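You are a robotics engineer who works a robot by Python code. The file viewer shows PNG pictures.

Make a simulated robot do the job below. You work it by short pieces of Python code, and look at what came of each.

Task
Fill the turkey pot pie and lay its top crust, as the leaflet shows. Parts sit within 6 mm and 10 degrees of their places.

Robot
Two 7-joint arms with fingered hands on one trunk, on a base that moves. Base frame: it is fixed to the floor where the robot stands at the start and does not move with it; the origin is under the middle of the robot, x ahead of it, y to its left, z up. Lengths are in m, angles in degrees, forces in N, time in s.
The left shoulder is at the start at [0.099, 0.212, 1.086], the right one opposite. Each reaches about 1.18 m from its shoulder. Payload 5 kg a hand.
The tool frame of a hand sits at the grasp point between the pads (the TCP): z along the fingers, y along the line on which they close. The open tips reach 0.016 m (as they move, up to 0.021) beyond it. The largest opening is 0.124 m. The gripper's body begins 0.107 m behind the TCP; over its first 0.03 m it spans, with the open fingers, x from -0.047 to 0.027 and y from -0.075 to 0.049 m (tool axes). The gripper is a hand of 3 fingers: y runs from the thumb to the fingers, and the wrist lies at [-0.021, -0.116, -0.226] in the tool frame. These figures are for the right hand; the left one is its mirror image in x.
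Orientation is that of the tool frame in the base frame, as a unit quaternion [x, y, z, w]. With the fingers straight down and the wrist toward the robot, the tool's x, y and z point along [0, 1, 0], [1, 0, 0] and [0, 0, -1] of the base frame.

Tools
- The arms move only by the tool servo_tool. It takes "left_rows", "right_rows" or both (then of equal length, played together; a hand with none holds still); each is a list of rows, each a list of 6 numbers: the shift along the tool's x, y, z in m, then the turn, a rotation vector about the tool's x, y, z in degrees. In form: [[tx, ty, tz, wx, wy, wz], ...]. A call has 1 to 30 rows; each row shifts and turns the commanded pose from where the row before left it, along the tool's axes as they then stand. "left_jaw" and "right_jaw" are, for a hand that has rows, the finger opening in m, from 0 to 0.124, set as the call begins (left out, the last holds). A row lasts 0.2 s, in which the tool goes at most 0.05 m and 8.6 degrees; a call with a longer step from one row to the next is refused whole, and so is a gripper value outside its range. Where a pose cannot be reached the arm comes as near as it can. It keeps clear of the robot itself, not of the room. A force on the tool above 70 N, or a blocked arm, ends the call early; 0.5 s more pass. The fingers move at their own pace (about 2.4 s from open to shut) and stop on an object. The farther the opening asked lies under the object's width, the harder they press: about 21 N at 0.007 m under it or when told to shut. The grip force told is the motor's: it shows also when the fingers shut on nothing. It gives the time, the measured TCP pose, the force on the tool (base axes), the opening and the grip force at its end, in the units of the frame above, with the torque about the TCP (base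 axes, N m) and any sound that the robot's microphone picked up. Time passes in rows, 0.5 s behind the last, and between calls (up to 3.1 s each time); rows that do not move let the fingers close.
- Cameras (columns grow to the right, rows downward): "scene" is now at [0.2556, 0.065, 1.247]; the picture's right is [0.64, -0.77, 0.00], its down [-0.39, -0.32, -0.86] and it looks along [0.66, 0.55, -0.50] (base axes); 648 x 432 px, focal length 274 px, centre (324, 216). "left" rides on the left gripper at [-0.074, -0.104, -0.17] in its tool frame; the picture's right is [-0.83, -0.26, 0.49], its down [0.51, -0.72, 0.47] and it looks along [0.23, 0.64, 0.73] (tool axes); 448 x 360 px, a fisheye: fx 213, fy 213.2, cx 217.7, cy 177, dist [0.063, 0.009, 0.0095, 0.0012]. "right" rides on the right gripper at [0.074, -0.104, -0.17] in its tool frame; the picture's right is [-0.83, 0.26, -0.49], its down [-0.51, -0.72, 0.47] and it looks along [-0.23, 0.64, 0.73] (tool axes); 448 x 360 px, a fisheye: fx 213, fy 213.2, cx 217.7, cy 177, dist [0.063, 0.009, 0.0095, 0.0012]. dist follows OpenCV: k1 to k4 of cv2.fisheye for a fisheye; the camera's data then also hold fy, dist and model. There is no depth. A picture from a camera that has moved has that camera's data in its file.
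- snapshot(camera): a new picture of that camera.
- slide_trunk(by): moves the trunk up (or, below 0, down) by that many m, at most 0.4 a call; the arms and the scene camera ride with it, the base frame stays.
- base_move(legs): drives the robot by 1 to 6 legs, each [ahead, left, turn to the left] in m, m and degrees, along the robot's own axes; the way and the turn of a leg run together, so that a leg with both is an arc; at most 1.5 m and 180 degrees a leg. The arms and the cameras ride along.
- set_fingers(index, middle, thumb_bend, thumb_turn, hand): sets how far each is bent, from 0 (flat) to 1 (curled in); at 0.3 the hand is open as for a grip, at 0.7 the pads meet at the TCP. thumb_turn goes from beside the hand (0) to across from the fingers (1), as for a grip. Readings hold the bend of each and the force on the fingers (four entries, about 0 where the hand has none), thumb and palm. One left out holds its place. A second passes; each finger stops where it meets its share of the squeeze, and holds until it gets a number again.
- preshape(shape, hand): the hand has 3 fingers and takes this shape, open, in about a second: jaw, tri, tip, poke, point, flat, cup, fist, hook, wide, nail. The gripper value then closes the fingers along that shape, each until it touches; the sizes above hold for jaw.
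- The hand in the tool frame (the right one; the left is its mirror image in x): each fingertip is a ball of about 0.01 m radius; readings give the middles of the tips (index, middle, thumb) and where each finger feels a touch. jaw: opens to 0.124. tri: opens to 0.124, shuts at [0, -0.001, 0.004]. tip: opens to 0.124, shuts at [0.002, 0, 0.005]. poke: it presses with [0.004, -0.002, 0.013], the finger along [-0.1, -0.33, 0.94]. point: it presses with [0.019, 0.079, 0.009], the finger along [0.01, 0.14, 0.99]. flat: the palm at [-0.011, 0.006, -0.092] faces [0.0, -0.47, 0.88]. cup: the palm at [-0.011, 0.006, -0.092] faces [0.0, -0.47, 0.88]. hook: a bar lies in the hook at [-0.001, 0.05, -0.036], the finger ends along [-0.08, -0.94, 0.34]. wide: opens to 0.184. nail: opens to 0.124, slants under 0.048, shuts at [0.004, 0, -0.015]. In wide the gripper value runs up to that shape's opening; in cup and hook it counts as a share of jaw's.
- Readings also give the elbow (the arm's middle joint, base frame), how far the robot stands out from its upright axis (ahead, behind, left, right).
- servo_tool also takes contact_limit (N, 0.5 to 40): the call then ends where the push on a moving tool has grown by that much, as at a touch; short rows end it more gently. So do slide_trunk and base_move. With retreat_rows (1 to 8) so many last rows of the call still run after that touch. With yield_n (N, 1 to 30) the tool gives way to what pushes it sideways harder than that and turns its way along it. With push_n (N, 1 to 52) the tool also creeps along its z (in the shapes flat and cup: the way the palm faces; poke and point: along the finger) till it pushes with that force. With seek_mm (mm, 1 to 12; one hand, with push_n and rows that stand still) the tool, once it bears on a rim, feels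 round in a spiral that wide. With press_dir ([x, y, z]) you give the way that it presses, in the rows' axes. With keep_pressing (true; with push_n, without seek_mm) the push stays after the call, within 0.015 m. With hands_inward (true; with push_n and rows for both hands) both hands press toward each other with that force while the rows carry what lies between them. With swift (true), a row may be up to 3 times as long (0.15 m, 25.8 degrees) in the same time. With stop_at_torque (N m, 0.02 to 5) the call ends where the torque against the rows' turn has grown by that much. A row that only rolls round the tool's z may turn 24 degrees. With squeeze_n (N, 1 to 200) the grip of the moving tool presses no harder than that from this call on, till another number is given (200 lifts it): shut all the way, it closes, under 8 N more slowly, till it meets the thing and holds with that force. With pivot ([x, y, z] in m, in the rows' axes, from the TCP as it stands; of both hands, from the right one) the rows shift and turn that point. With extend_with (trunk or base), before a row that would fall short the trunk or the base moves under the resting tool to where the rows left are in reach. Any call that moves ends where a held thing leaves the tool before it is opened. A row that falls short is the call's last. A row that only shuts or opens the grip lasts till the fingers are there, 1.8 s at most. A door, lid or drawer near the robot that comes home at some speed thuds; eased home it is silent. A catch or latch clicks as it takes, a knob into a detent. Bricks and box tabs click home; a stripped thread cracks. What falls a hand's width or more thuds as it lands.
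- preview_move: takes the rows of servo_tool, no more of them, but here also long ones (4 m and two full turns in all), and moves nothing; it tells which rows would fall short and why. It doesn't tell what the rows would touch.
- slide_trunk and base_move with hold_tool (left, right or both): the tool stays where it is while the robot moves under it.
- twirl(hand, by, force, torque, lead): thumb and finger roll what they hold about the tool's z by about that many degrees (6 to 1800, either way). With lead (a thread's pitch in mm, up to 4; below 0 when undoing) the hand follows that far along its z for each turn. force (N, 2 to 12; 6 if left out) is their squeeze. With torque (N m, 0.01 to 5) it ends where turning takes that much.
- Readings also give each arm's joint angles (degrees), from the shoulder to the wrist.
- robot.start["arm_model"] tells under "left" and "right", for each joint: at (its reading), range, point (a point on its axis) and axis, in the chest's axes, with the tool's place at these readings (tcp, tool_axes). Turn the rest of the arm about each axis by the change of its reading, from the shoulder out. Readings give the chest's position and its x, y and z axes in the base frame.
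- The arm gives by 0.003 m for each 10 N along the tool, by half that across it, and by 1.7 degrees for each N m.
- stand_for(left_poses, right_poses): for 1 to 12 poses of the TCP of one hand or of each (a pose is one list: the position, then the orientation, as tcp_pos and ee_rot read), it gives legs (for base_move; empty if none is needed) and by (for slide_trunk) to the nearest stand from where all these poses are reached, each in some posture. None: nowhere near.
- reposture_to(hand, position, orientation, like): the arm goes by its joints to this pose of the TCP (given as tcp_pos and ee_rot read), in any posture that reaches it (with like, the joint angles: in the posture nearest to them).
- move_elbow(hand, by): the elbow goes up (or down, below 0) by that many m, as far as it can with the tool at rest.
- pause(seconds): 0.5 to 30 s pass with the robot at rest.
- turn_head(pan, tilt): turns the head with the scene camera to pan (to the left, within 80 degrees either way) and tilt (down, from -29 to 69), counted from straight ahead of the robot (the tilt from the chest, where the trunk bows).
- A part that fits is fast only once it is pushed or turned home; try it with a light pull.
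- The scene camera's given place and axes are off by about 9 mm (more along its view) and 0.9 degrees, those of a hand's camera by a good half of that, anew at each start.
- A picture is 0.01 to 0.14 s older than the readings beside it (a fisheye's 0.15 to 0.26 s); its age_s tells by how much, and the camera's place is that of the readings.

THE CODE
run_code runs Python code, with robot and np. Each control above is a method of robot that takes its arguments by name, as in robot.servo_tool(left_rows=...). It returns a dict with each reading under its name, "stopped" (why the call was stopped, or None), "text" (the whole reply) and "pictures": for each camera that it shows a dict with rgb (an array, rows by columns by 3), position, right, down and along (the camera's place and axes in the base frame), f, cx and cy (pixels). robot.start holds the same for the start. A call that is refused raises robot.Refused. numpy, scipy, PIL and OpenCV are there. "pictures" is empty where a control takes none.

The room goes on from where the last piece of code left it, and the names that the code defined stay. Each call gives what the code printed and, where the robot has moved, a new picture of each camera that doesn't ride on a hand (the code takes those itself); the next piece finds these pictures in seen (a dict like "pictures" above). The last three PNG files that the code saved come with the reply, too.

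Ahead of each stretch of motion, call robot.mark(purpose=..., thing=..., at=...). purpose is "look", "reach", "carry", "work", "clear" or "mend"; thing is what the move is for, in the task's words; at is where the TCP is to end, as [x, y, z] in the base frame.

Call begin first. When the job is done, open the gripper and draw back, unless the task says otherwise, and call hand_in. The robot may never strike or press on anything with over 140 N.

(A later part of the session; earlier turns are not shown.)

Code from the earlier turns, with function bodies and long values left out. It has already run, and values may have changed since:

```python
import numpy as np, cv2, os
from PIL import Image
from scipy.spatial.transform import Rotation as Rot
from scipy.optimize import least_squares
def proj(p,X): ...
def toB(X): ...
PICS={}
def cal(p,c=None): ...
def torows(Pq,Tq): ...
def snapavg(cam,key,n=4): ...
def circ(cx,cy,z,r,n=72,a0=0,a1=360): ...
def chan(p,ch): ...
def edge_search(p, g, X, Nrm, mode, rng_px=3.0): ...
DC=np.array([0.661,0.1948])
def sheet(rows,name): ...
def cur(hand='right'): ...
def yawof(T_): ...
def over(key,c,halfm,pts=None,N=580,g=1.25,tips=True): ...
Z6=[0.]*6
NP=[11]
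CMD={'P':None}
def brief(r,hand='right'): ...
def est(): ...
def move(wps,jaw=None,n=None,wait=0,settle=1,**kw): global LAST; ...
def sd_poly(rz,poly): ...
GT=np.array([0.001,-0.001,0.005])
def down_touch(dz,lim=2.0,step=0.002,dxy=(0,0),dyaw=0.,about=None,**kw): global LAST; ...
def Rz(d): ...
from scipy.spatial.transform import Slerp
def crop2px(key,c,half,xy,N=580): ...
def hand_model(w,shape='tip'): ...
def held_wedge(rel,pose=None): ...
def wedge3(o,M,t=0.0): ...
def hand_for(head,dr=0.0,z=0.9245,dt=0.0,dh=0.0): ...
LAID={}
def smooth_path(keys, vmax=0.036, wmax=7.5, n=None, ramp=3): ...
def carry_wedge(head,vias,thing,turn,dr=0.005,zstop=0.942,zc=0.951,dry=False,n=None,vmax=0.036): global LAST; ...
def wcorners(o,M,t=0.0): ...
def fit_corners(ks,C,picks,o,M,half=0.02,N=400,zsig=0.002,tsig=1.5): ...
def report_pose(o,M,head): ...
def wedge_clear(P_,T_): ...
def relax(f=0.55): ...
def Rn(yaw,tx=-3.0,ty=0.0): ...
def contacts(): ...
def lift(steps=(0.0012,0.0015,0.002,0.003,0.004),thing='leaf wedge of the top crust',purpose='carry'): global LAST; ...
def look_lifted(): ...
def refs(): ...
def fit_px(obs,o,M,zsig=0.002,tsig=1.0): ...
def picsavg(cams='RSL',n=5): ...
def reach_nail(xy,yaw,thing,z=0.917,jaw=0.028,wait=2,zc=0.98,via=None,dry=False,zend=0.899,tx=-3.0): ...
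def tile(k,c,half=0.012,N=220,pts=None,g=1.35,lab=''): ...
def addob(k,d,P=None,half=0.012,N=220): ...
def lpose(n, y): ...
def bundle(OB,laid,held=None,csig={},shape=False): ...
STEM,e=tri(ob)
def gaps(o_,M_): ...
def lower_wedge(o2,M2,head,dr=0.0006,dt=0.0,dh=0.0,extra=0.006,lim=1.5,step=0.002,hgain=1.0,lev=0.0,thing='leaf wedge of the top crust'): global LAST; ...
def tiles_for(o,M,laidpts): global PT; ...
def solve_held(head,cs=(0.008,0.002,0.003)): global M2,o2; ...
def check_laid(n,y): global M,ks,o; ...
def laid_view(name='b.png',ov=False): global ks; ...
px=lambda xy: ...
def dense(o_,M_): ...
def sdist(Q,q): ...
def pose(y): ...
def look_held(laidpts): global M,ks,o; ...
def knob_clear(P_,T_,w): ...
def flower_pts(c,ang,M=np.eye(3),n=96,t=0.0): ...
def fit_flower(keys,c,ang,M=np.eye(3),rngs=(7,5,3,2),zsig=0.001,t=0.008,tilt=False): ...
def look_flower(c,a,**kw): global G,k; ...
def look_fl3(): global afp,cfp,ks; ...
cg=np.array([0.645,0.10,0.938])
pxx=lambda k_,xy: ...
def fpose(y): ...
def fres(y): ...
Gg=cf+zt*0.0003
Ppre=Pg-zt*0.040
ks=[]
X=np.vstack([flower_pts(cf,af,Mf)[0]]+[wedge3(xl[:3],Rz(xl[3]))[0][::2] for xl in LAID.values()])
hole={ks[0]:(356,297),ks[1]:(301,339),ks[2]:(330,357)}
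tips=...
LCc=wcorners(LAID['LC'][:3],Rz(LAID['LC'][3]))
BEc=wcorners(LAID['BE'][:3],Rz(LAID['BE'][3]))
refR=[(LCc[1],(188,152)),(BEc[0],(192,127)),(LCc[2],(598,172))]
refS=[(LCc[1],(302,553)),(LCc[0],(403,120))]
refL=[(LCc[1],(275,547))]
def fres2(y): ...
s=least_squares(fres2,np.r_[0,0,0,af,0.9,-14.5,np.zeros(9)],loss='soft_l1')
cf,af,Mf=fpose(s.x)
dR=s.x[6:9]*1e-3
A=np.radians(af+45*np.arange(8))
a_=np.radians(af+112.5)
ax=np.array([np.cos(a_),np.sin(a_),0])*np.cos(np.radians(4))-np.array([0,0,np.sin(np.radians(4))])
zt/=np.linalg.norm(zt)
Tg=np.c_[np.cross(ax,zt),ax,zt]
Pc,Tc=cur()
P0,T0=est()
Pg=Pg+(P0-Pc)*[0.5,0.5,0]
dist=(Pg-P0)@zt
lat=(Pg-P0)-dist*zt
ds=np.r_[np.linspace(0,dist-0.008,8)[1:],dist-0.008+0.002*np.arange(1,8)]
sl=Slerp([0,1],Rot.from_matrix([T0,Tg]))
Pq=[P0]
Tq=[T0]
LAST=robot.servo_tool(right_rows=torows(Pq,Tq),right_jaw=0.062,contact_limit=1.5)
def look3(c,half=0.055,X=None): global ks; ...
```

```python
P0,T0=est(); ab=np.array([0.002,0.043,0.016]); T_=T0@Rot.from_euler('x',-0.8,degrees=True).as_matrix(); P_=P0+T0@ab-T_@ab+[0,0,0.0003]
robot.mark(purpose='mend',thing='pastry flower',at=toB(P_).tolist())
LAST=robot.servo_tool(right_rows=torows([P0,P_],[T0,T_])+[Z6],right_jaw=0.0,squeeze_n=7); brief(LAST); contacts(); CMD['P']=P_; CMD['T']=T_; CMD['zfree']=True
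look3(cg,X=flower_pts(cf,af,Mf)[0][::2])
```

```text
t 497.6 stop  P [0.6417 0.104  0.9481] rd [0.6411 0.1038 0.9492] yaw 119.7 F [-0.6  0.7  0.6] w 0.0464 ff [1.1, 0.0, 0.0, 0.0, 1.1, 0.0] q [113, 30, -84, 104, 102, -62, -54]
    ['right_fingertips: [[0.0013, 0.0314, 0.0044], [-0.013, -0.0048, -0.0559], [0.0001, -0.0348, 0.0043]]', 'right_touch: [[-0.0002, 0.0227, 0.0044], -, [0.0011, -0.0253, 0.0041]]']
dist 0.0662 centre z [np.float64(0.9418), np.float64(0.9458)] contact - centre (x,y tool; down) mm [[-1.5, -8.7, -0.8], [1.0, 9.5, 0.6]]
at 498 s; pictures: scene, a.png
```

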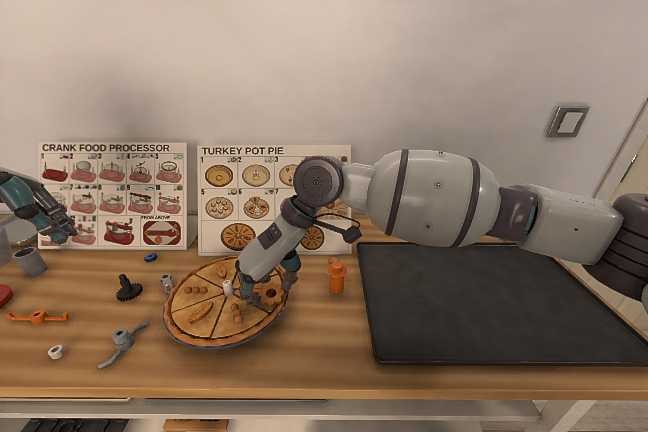

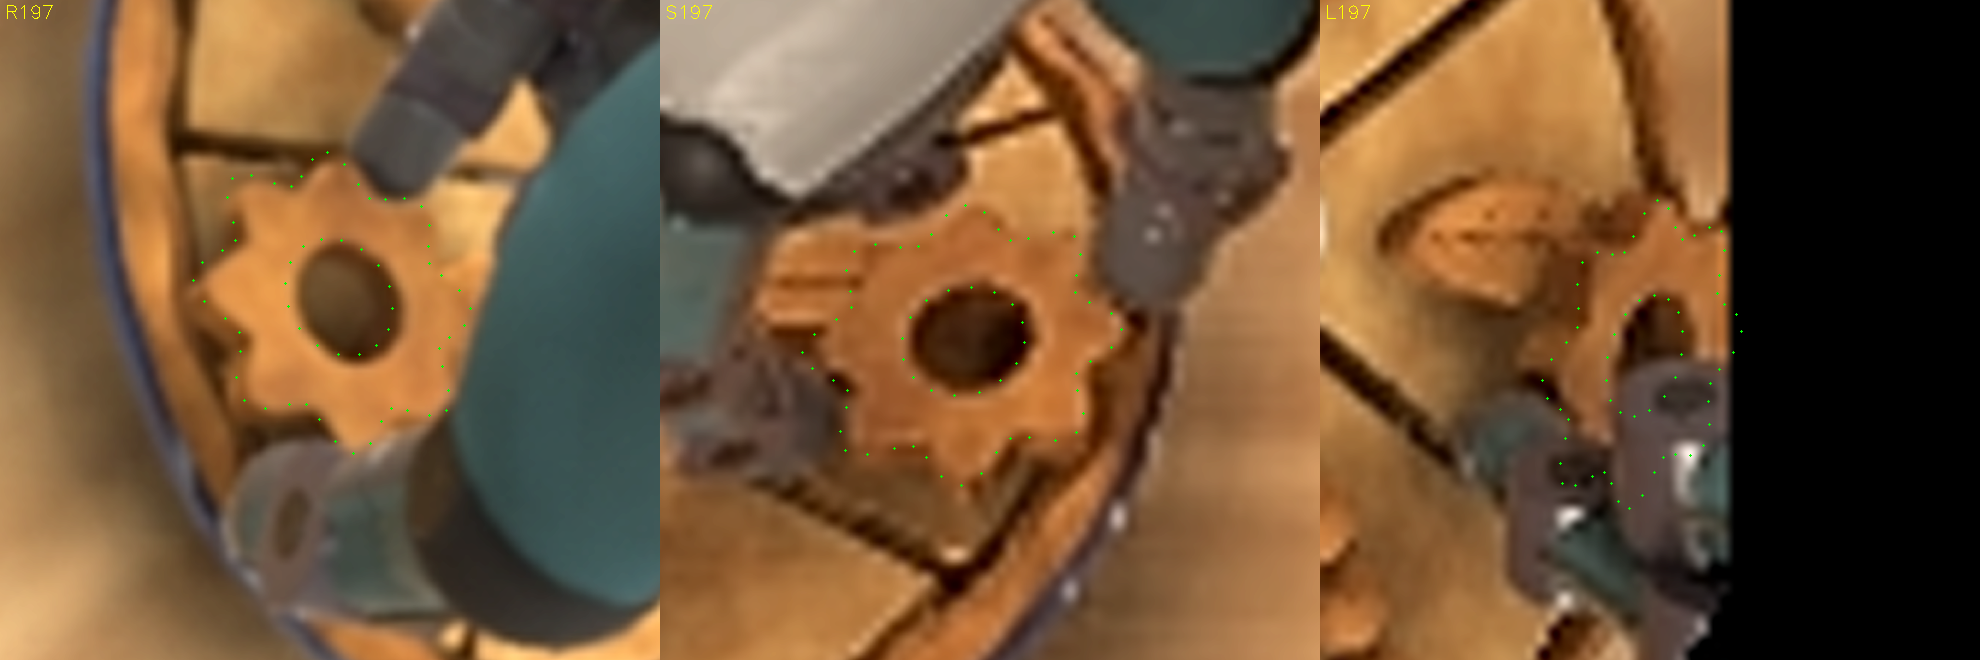

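```python
P0,T0=est(); Pq=[P0,P0,P0]+[P0+[0,0,z] for z in np.cumsum((0.0012,0.002,0.003,0.004,0.004))]
robot.mark(purpose='carry',thing='pastry flower',at=toB(Pq[-1]).tolist())
LAST=robot.servo_tool(right_rows=torows(Pq,[T0]*len(Pq)),right_jaw=0.0,squeeze_n=7); brief(LAST); contacts(); CMD['P']=Pq[-1].copy(); CMD['T']=T0; CMD['zfree']=True
cg2=cg+[0,0,0.014]; look3(cg2); Image.open('a.png').save('b.png')
X=flower_pts(cf+[0.001,-0.0015,0.014],af,Mf)[0]
sheet([[over(k_,cg2,0.055,X[::2],N=660,tips=False,g=1.4) for k_ in ks]],'a.png')
```

```text
t 499.5 stop  P [0.6405 0.1042 0.9625] rd [0.6387 0.1023 0.9628] yaw 119.6 F [ 0.5 -0.1  0.6] w 0.0415 ff [6.7, 0.0, 0.1, 0.0, 6.8, 0.0] q [114, 30, -83, 104, 103, -63, -54]
    ['right_fingertips: [[0.0007, 0.0303, 0.0053], [-0.0129, -0.0027, -0.0709], [0.0001, -0.0339, 0.0033]]', 'right_touch: [[0.0, 0.024, 0.005], -, [0.0005, -0.025, 0.004]]']
dist 0.0642 centre z [np.float64(0.9555), np.float64(0.9611)] contact - centre (x,y tool; down) mm [[-0.7, -6.3, -0.8], [0.4, 8.9, 1.3]]
at 499 s; pictures: scene, b.png, a.png
```

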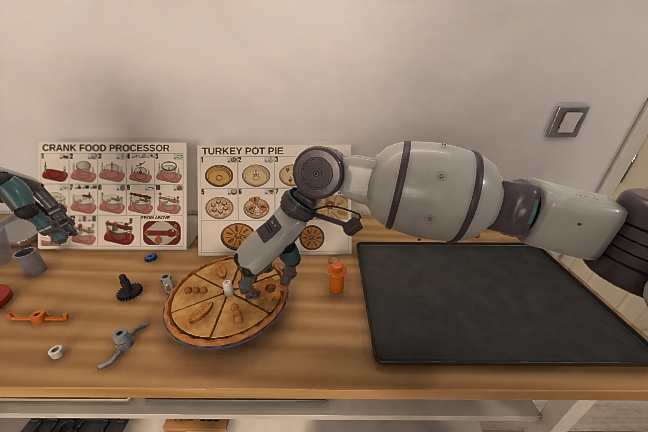

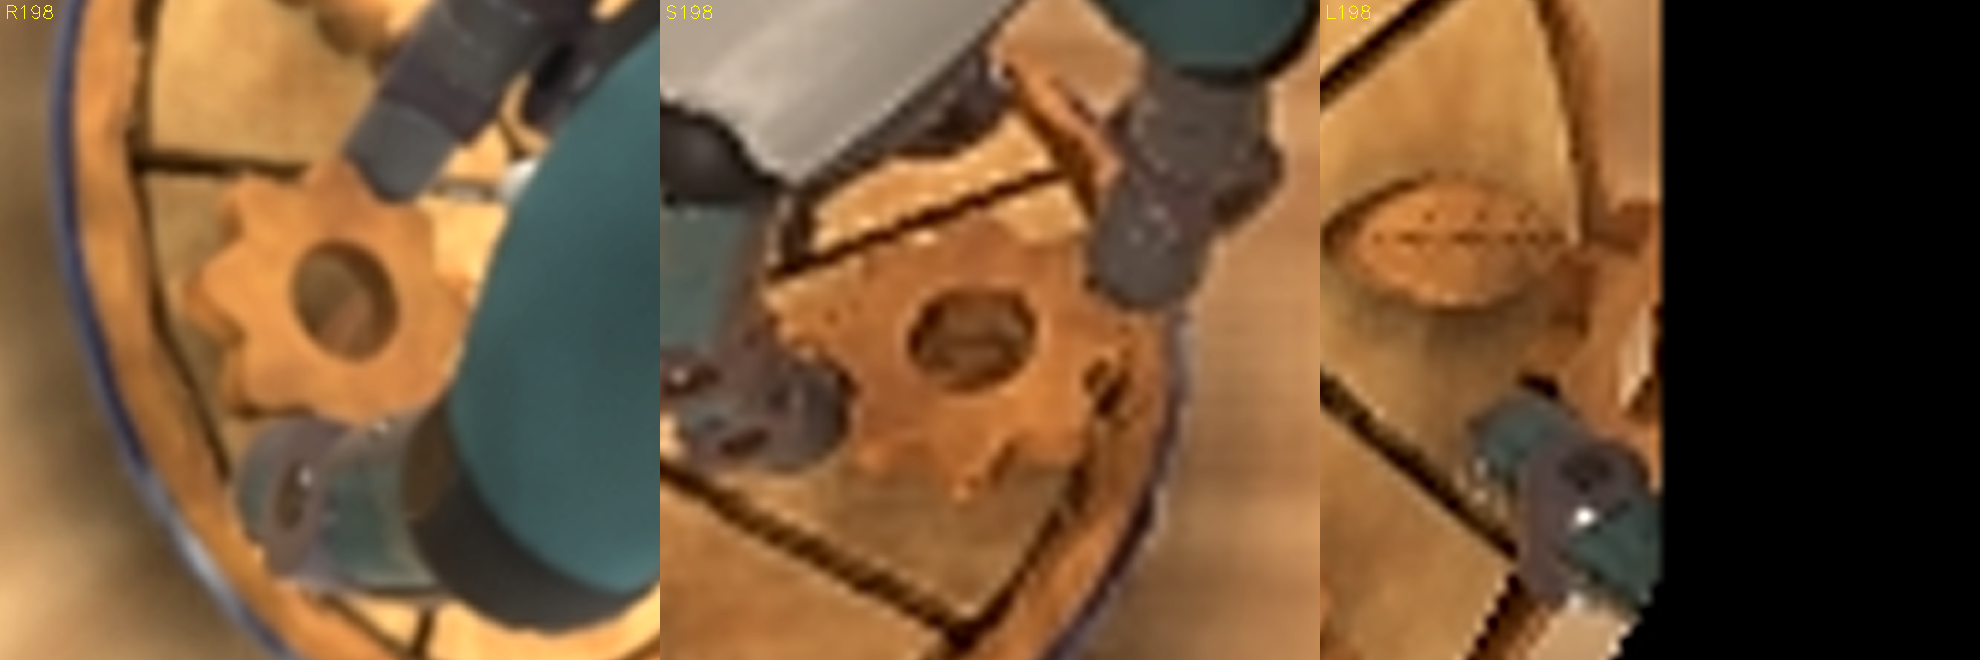

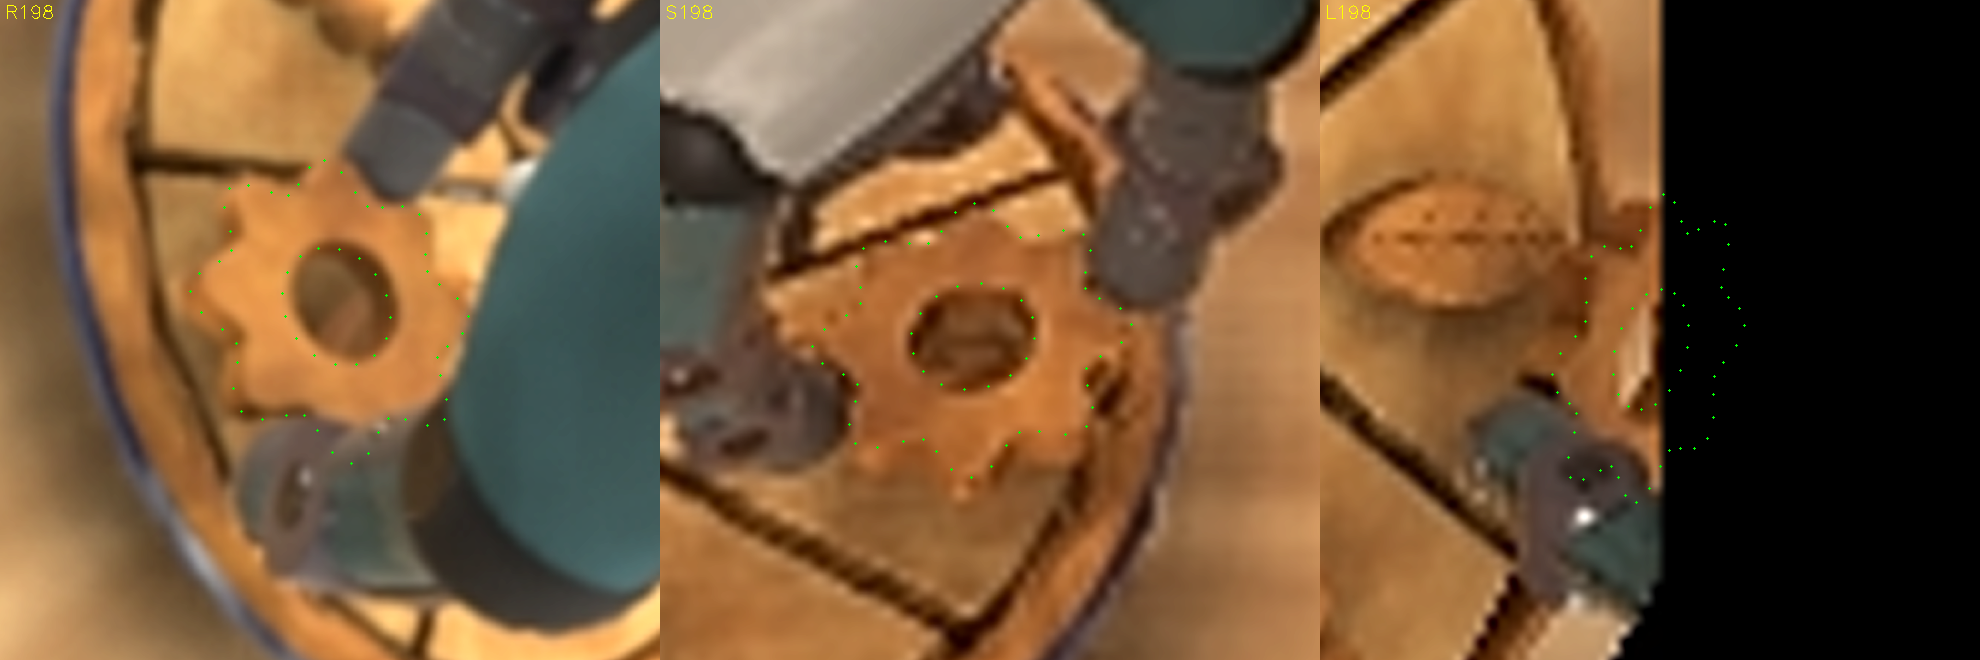

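```python
def fit_fl(ks,c,half,tips,c0,a0,M0,shifts,use_hole=(0,1),tsig=6,dsig=(0.002,0.001,0.001)):
    px_=lambda k_,xy:crop2px(k_,c,half,xy,660); y=np.zeros(6+3*len(ks))
    def ps(y): return c0+y[:3]*1e-3,a0+y[3],Rot.from_rotvec(np.radians([y[4],y[5],0])).as_matrix()@M0
    sh=lambda y,j:np.array(shifts[j])+y[6+3*j:9+3*j]*1e-3
    for rg in (5,3,2):
        D={}
        for j in use_hole:
            p=cal(PICS[ks[j]]); X,N=flower_pts(*ps(y)); X,N=X[96:]+sh(y,j),N[96:]; q,nn,st_,ok=edge_search(p,chan(p,'r'),X,(N,np.cross(ps(y)[2][:,2],N)),-1,rg); ok&=st_>0.03; D[j]=(ok,q[ok],nn[ok])
        def ff(y):
            c_,a_,M_=ps(y); A=np.radians(a_+45*np.arange(8)); Pt=np.c_[0.0262*np.cos(A),0.0262*np.sin(A),0*A]@M_.T+c_; X=flower_pts(c_,a_,M_)[0][96:]; r=[]
            for j,k_ in enumerate(ks):
                p=cal(PICS[k_]); Q=proj(p,Pt+sh(y,j))
                for xy in tips.get(j,[]): q=px_(k_,xy); r+=list(Q[np.linalg.norm(Q-q,axis=1).argmin()]-q)
                if j in D: ok,q,nn=D[j]; r+=list(((proj(p,X[ok]+sh(y,j))-q)*nn).sum(1)*1.5)
                r+=list(y[6+3*j:9+3*j]*1e-3/dsig[j])
            return np.r_[r,y[4:6]/tsig,y[:3]/10]
        s=least_squares(ff,y,loss='soft_l1',f_scale=0.7); y=s.x
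    c_,a_,M_=ps(y); print('y',y.round(1),'mean res %.2f'%np.abs(s.fun).mean(),'centre',c_.round(4),'ang %.1f'%a_,'normal deg',np.degrees(M_[:2,2]).round(1))
    sheet([[over(k_,c,half,flower_pts(c_+sh(y,j),a_,M_)[0],N=660,tips=False,g=1.4) for j,k_ in enumerate(ks)]],'a.png'); return c_,a_,M_,[sh(y,j) for j in range(len(ks))]
cf3,af3,Mf3,shs=fit_fl(ks[:2],cg2,0.055,{0:[(240,177),(204,290),(246,400),(432,210)],1:[(205,440),(300,470),(415,440),(462,330),(310,218),(210,255)]},cf+[0.001,-0.0015,0.013],af,Mf,[dR*0.7,np.zeros(3)])
Pc,Tc=cur(); print('in tool',(Tc.T@(cf3+shs[0]-Pc)*1000).round(1),'normal in tool',np.degrees(Tc.T@Mf3[:,2])[:2].round(1))
```

```text
y [-0.9 -0.2  1.3 -0.8  0.5  2.1 -0.3  0.  -0.2  0.1 -0.   0.1] mean res 0.26 centre [0.641  0.1021 0.9542] ang 6.4 normal deg [-11.1  -4.8]
in tool [ 1.8 -1.7  5.6] normal in tool [-1.3 -1.7]
at 499 s; pictures: a.png
```

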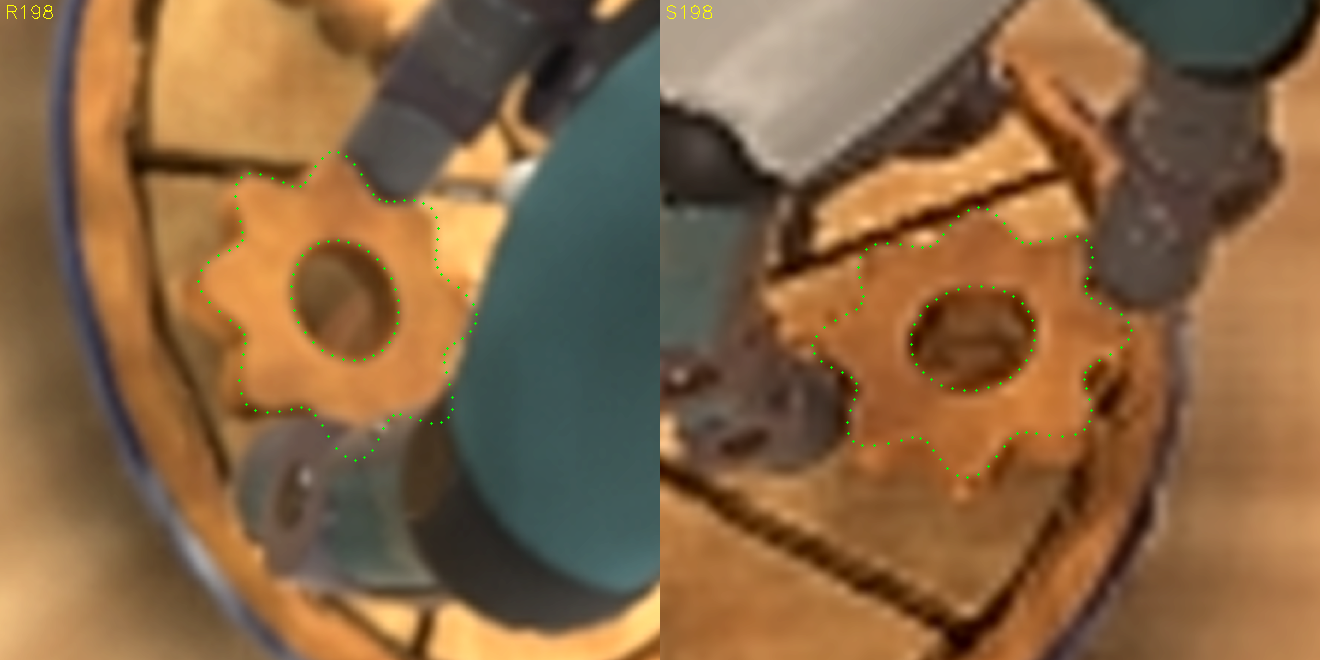

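```python
P0,T0=est(); Pc,Tc=cur(); ab=Tc.T@(cf3+shs[0]-Pc); c0=P0+T0@ab; off=c0-cf3; tl=np.cross(Mf3[:,2],[0,0,1]); tl*=np.arcsin(np.linalg.norm(tl))/np.linalg.norm(tl)
Rtot=Rot.from_matrix(Rz(-af3)@Rot.from_rotvec(tl).as_matrix()).as_rotvec()
keys=[(cf3,0),(cf3+[0.003,0.014,0.012],20),((0.654,0.155,0.973),60),((0.6605,0.188,0.971),72),(np.r_[STEM[:2],0.9655],75)]
S=smooth_path([(np.array(p_),h) for p_,h in keys],wmax=25,n=11); Tq=[Rot.from_rotvec(Rtot*s[3]/75).as_matrix()@T0 for s in S]; Pq=[s[:3]+off-T_@ab for s,T_ in zip(S,Tq)]; rows=torows(Pq,Tq); RR=np.array(rows)
H=hand_model(0.045,'tip'); sc_=min((np.hypot(np.maximum(np.linalg.norm((H[:,:3]@T_.T+P_-off)[:,:2]-STEM[:2],axis=1)-0.008,0),np.maximum((H[:,:3]@T_.T+P_-off)[:,2]-0.951,0))-H[:,3]).min() for P_,T_ in zip(Pq,Tq))
print('step',np.linalg.norm(RR[:,:3],axis=1).max().round(3),'turn',np.linalg.norm(RR[:,3:],axis=1).max().round(1),'hand/stem',round(sc_*1000,1),'yaw',yawof(Tq[-1]))
pv=robot.preview_move(right_rows=rows)['text']; assert pv.startswith('every') and sc_>0.005
robot.mark(purpose='carry',thing='pastry flower',at=toB(Pq[-1]-[0,0,0.029]).tolist())
LAST=robot.servo_tool(right_rows=rows+[Z6]); brief(LAST); contacts(); CMD['P']=Pq[-1].copy(); CMD['T']=Tq[-1].copy(); CMD['zfree']=False; relax()
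cg3=np.r_[STEM[:2],0.955]; look3(cg3,0.045); Image.open('a.png').save('b.png')
X=np.vstack([flower_pts(np.r_[STEM[:2],0.9655],0)[0],circ(*STEM,0.0075,20)]+[wedge3(xl[:3],Rz(xl[3]))[0][::2] for xl in LAID.values()])
sheet([[over(k_,cg3,0.045,X,N=660,tips=False,g=1.3) for k_ in ks]],'a.png')
```

```text
step 0.018 turn 2.3 hand/stem 14.3 yaw 113.88459222292141
t 501.9 stop  P [0.6607 0.197  0.9728] rd [0.6596 0.1943 0.9739] yaw 114.0 F [-0.3 -0.7  0. ] w 0.0412 ff [6.8, 0.1, 0.0, 0.1, 6.6, 0.0] q [116, 16, -84, 88, 109, -68, -46]
    ['right_fingertips: [[0.0007, 0.0303, 0.0053], [-0.0129, -0.0027, -0.0709], [0.0001, -0.0339, 0.0033]]', 'right_touch: [[-0.0001, 0.0242, 0.0052], -, [0.0011, -0.025, 0.0039]]']
dist 0.0642 centre z [np.float64(0.9666), np.float64(0.9706)] contact - centre (x,y tool; down) mm [[-0.8, -6.1, -0.3], [1.0, 8.9, 0.9]]
relax mm [-1.5 -0.6  0. ]
at 502 s; pictures: scene, b.png, a.png
```

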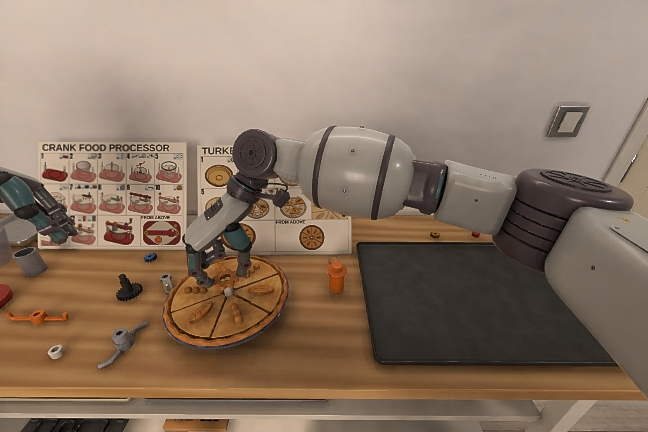

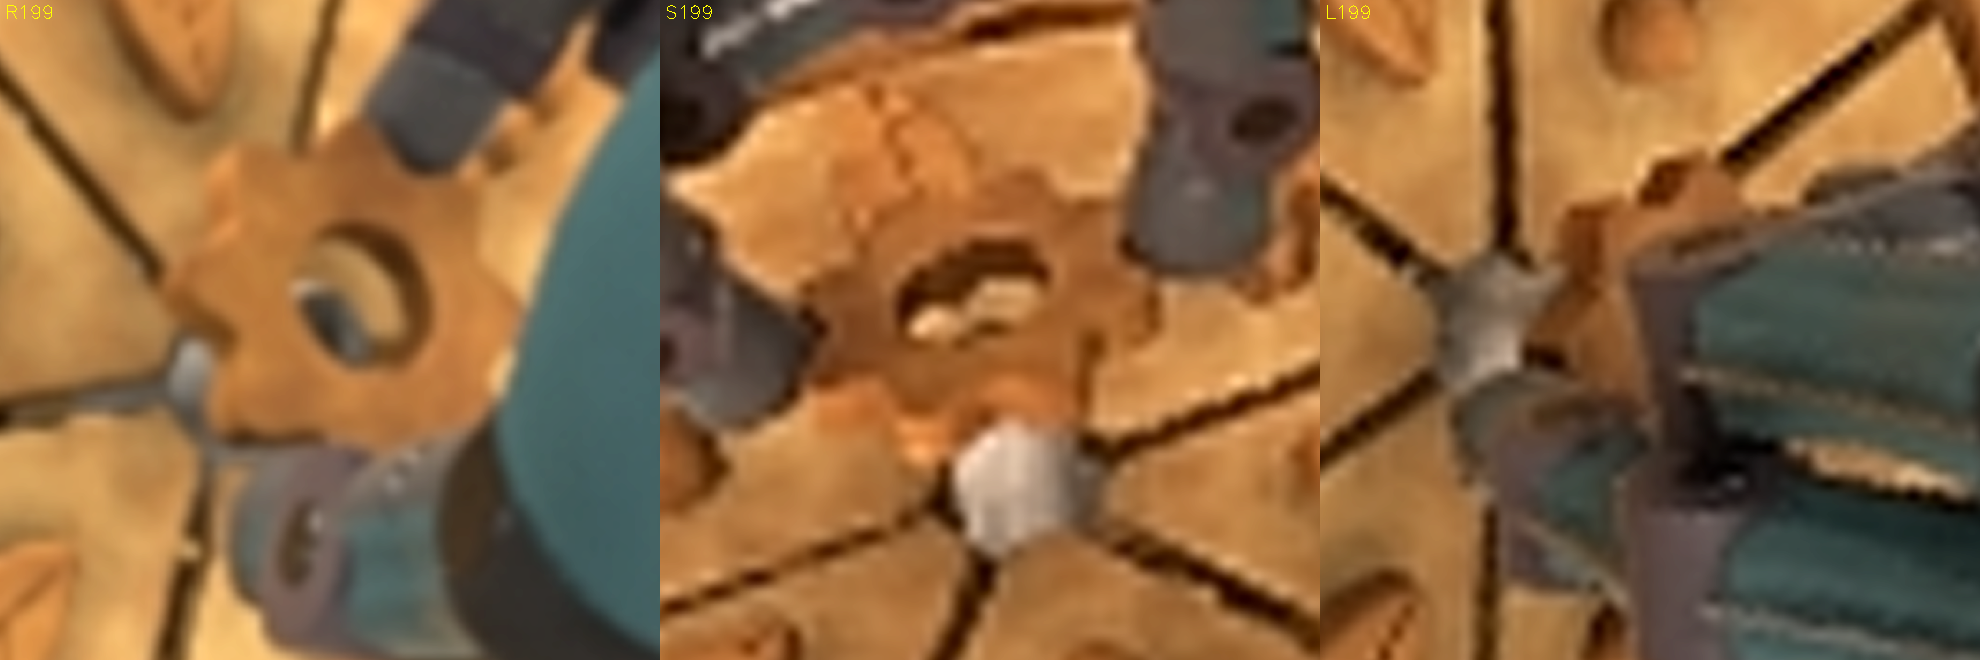

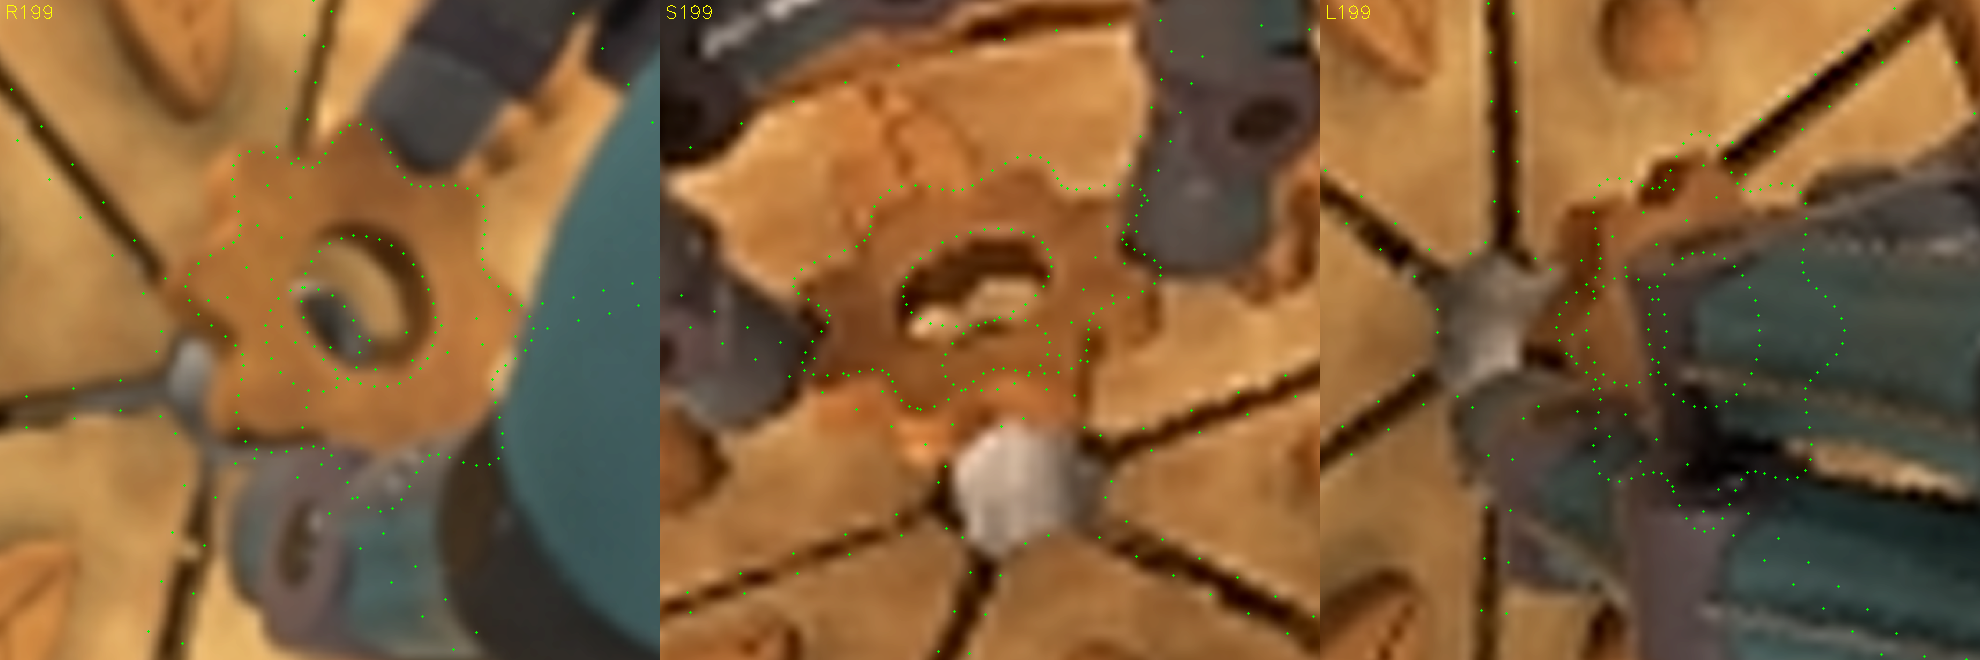

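```python
cf4,af4,Mf4,shs=fit_fl(ks,cg3,0.045,{0:[(240,150),(181,283),(222,423),(358,118),(478,178)],1:[(370,168),(497,292),(420,372),(268,412),(152,385),(215,207)],2:[(385,152),(285,205)]},np.r_[STEM[:2]+[-0.002,0],0.9655],0.0,np.eye(3),[np.array([0,0,0.001]),np.zeros(3),np.zeros(3)],tsig=3,dsig=(0.001,0.0007,0.0007))
print('to stem mm',((cf4-STEM)*1000).round(1)); print([np.round(s_*1000,1) for s_ in shs])
Image.open('a.png').save('b.png')
X=np.vstack([circ(*STEM,0.0075,30),circ(*STEM[:2],0.9245,0.0078,30)])
sheet([[over(k_,cg3-[0,0,0.01],0.028,X,N=660,tips=False,g=1.3) for k_ in ks]],'a.png')
```

```text
y [-0.1 -0.2  0.4  0.7  0.3  0.7  0.2  0.3  0.  -0.  -0.  -0.1 -0.  -0.1  0.1] mean res 0.53 centre [0.6597 0.1946 0.9659] ang 0.7 normal deg [ 0.7 -0.3]
to stem mm [-2.1 -0.2 15.7]
[array([0.2, 0.3, 1. ]), array([-0. , -0. , -0.1]), array([-0. , -0.1,  0.1])]
at 502 s; pictures: b.png, a.png
```

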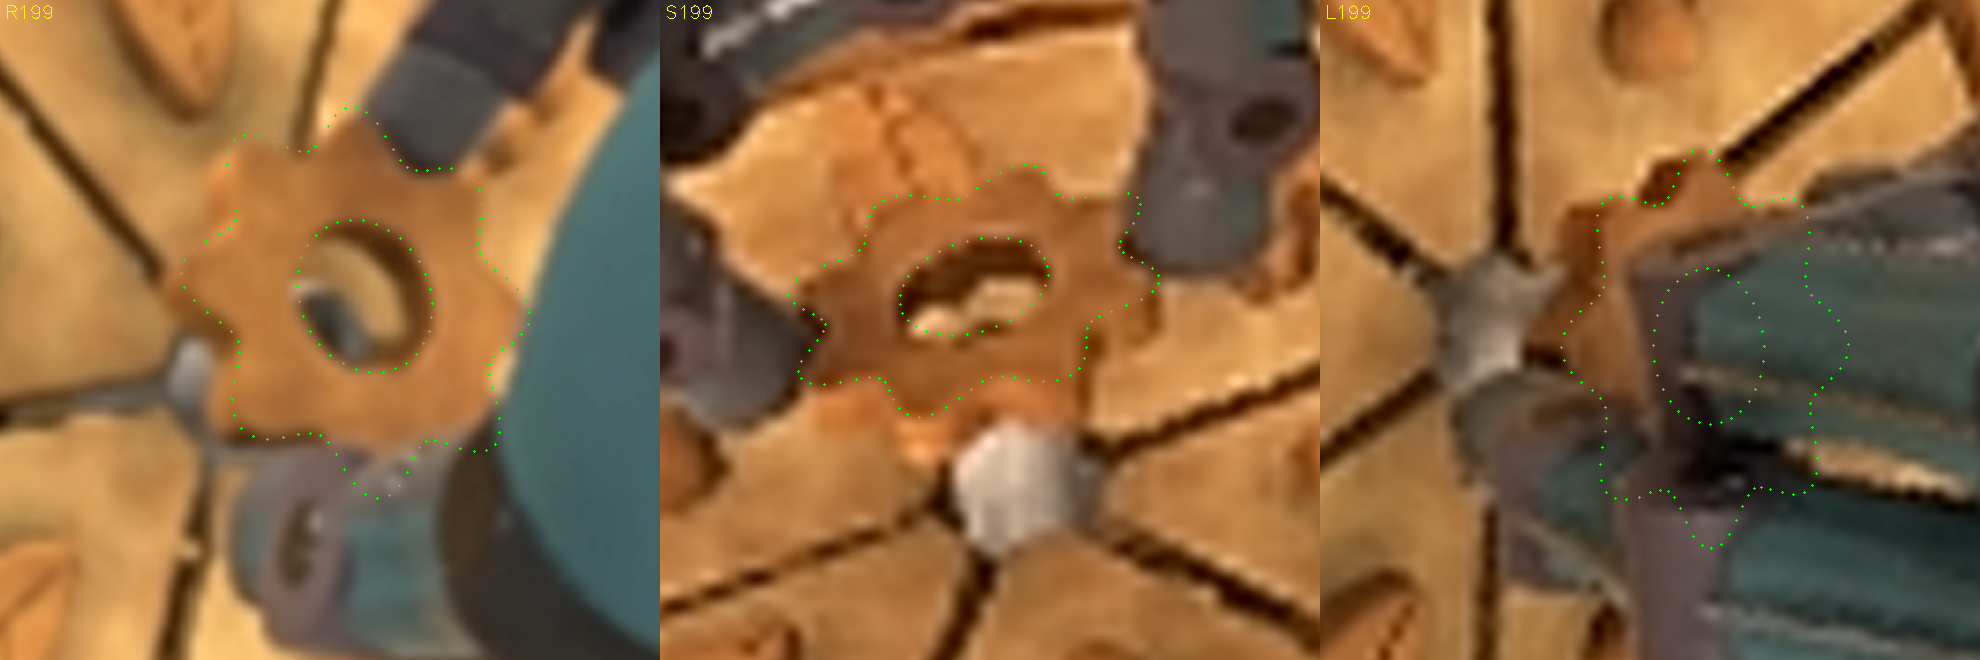

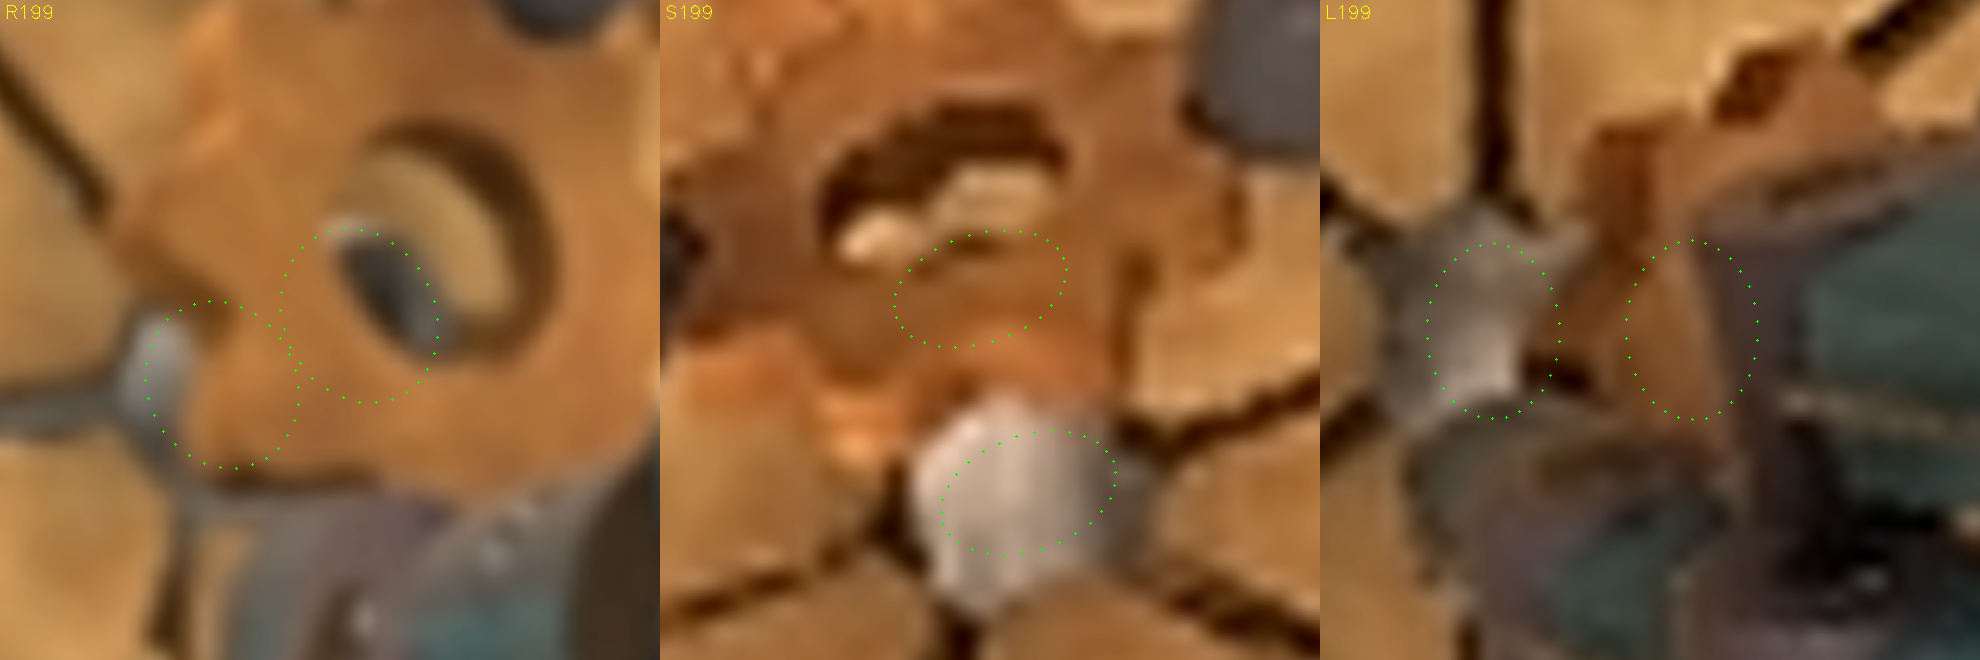

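```python
robot.mark(purpose='carry',thing='pastry flower',at=toB(est()[0]+[0.0015,0,-0.028]).tolist())
down_touch(0.008,lim=1.5,step=0.002,dxy=(0.0016,0.0)); contacts()
look3(cg3,0.045); Image.open('a.png').save('b.png')
X=np.vstack([flower_pts(np.r_[STEM[:2],0.958],0.7)[0],circ(*STEM,0.0075,20)])
sheet([[over(k_,cg3,0.045,X,N=660,tips=False,g=1.3) for k_ in ks]],'a.png')
```

```text
t 503.3 stop  P [0.6639 0.197  0.9658] rd [0.6619 0.1946 0.9651] yaw 113.9 F [-0.4 -0.6 -0.5] w 0.0412 ff [6.7, 0.1, 0.0, 0.1, 6.7, 0.1] q [115, 15, -84, 88, 109, -68, -47]
    ['right_fingertips: [[0.0007, 0.0303, 0.0053], [-0.0129, -0.0027, -0.0709], [0.0001, -0.0339, 0.0033]]', 'right_touch: [[0.0005, 0.0234, 0.0049], -, [0.0012, -0.0248, 0.0036]]']
dist 0.0642 centre z [np.float64(0.9595), np.float64(0.9635)] contact - centre (x,y tool; down) mm [[-0.2, -6.9, -0.6], [1.1, 9.1, 0.6]]
at 503 s; pictures: scene, b.png, a.png
```

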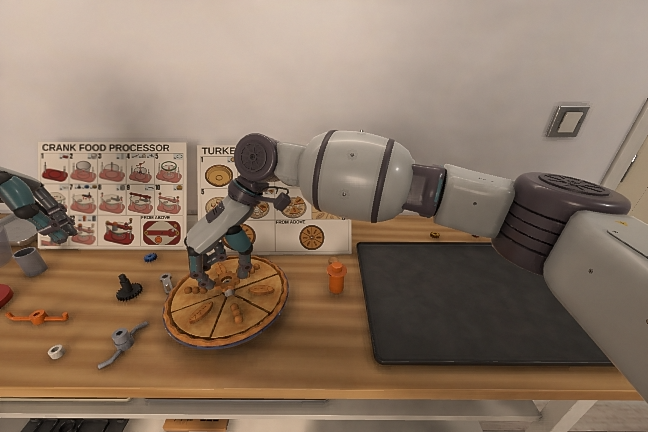

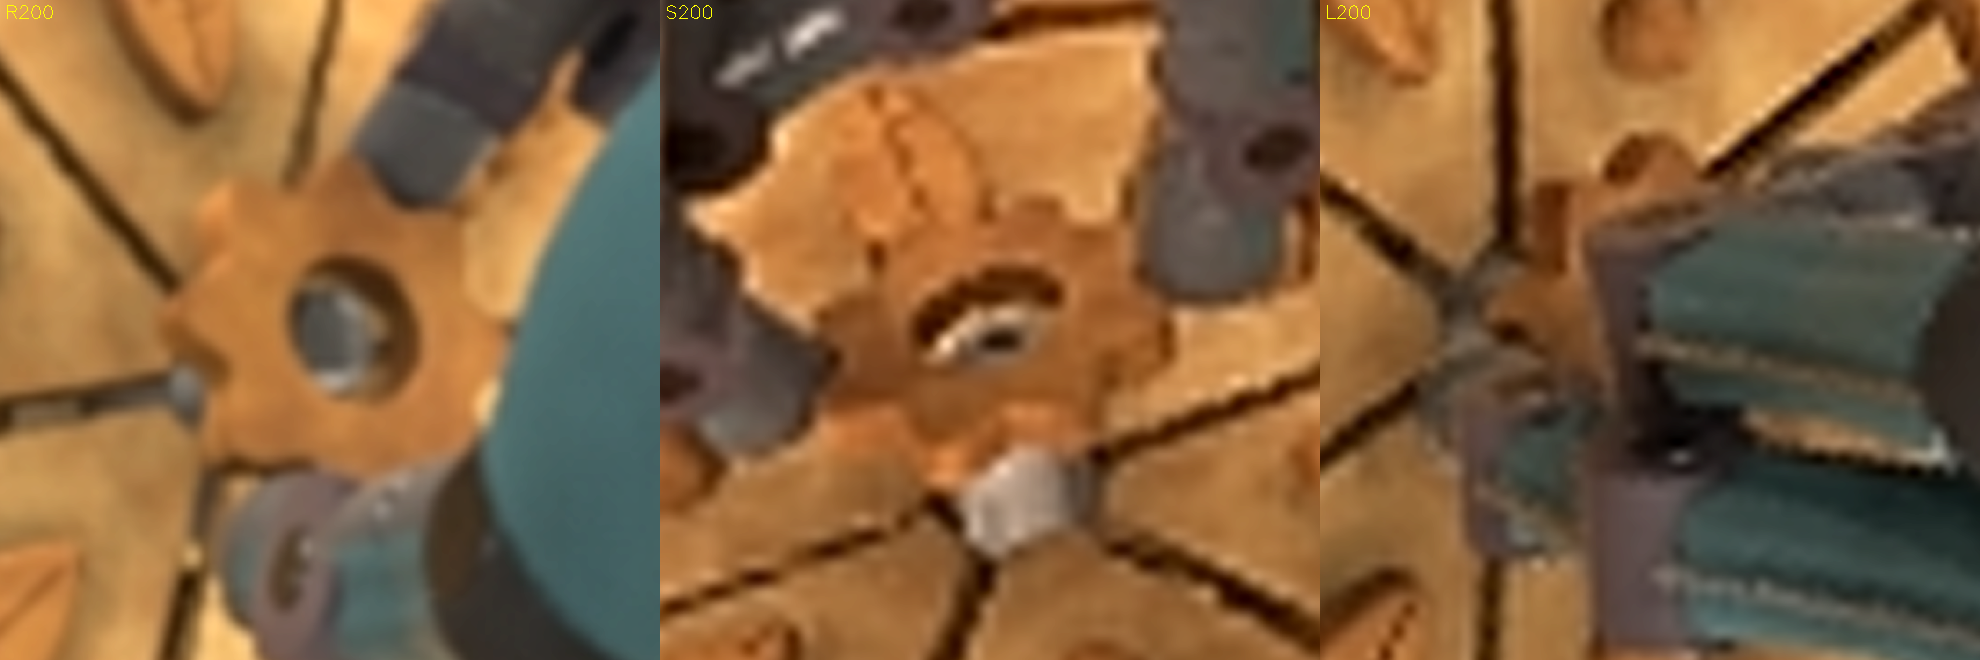

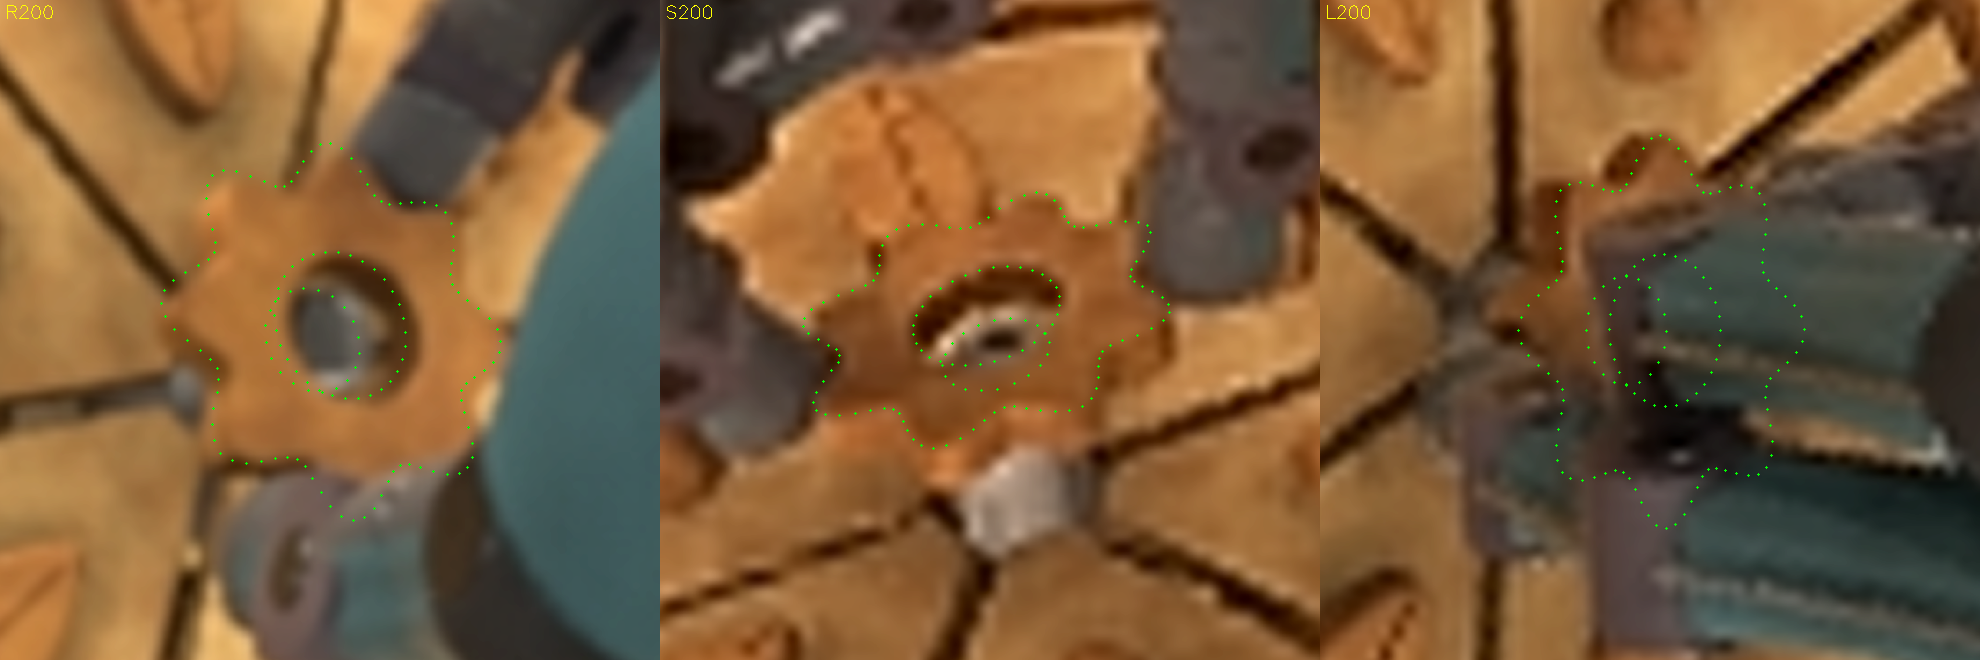

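```python
P0,T0=est(); Pq=[P0];Tq=[T0]; zs=np.r_[0.003*np.arange(1,6),0.015+0.002*np.arange(1,7)]
for i,z in enumerate(zs):
    T_=T0@Rot.from_euler('x',-2.0*min(1,(i+1)/5),degrees=True).as_matrix(); Pq.append(P0+T0@ab-T_@ab-[0,0,z]); Tq.append(T_)
robot.mark(purpose='carry',thing='pastry flower',at=toB(P0-[0,0,0.021]).tolist())
LAST=robot.servo_tool(right_rows=torows(Pq,Tq),contact_limit=1.5); brief(LAST); contacts(); CMD['P']=Pq[-1].copy(); CMD['T']=Tq[-1].copy(); CMD['zfree']=True; print('sank',((P0-cur()[0])[2]*1000).round(1))
cg4=np.r_[STEM[:2],0.935]; look3(cg4,0.05); Image.open('a.png').save('b.png')
X=np.vstack([flower_pts(np.r_[STEM[:2],0.9335],0.0)[0],circ(*STEM,0.0075,20)])
sheet([[over(k_,cg4,0.05,X,N=660,tips=False,g=1.3) for k_ in ks]],'a.png')
```

```text
t 505.7 stop stopped in row 10 (right hand): the force on the tool change P [0.6641 0.1956 0.9471] rd [0.6637 0.1954 0.9466] yaw 114.1 F [-0.2  0.5  0.3] w 0.0445 ff [7.4, 0.0, 0.0, 0.0, 6.7, 0.0] q [113, 16, -84, 87, 109, -67, -49]
    ['right_fingertips: [[0.0009, 0.0301, 0.0051], [-0.0129, -0.0027, -0.0709], [-0.0006, -0.0345, 0.003]]', 'right_touch: [[-0.0004, 0.0241, 0.006], -, [0.0, -0.0242, 0.0031]]']
dist 0.0647 centre z [np.float64(0.9422), np.float64(0.9439)] contact - centre (x,y tool; down) mm [[-1.3, -6.0, 0.9], [0.6, 10.3, 0.1]]
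sank 18.4
at 506 s; pictures: scene, b.png, a.png
```

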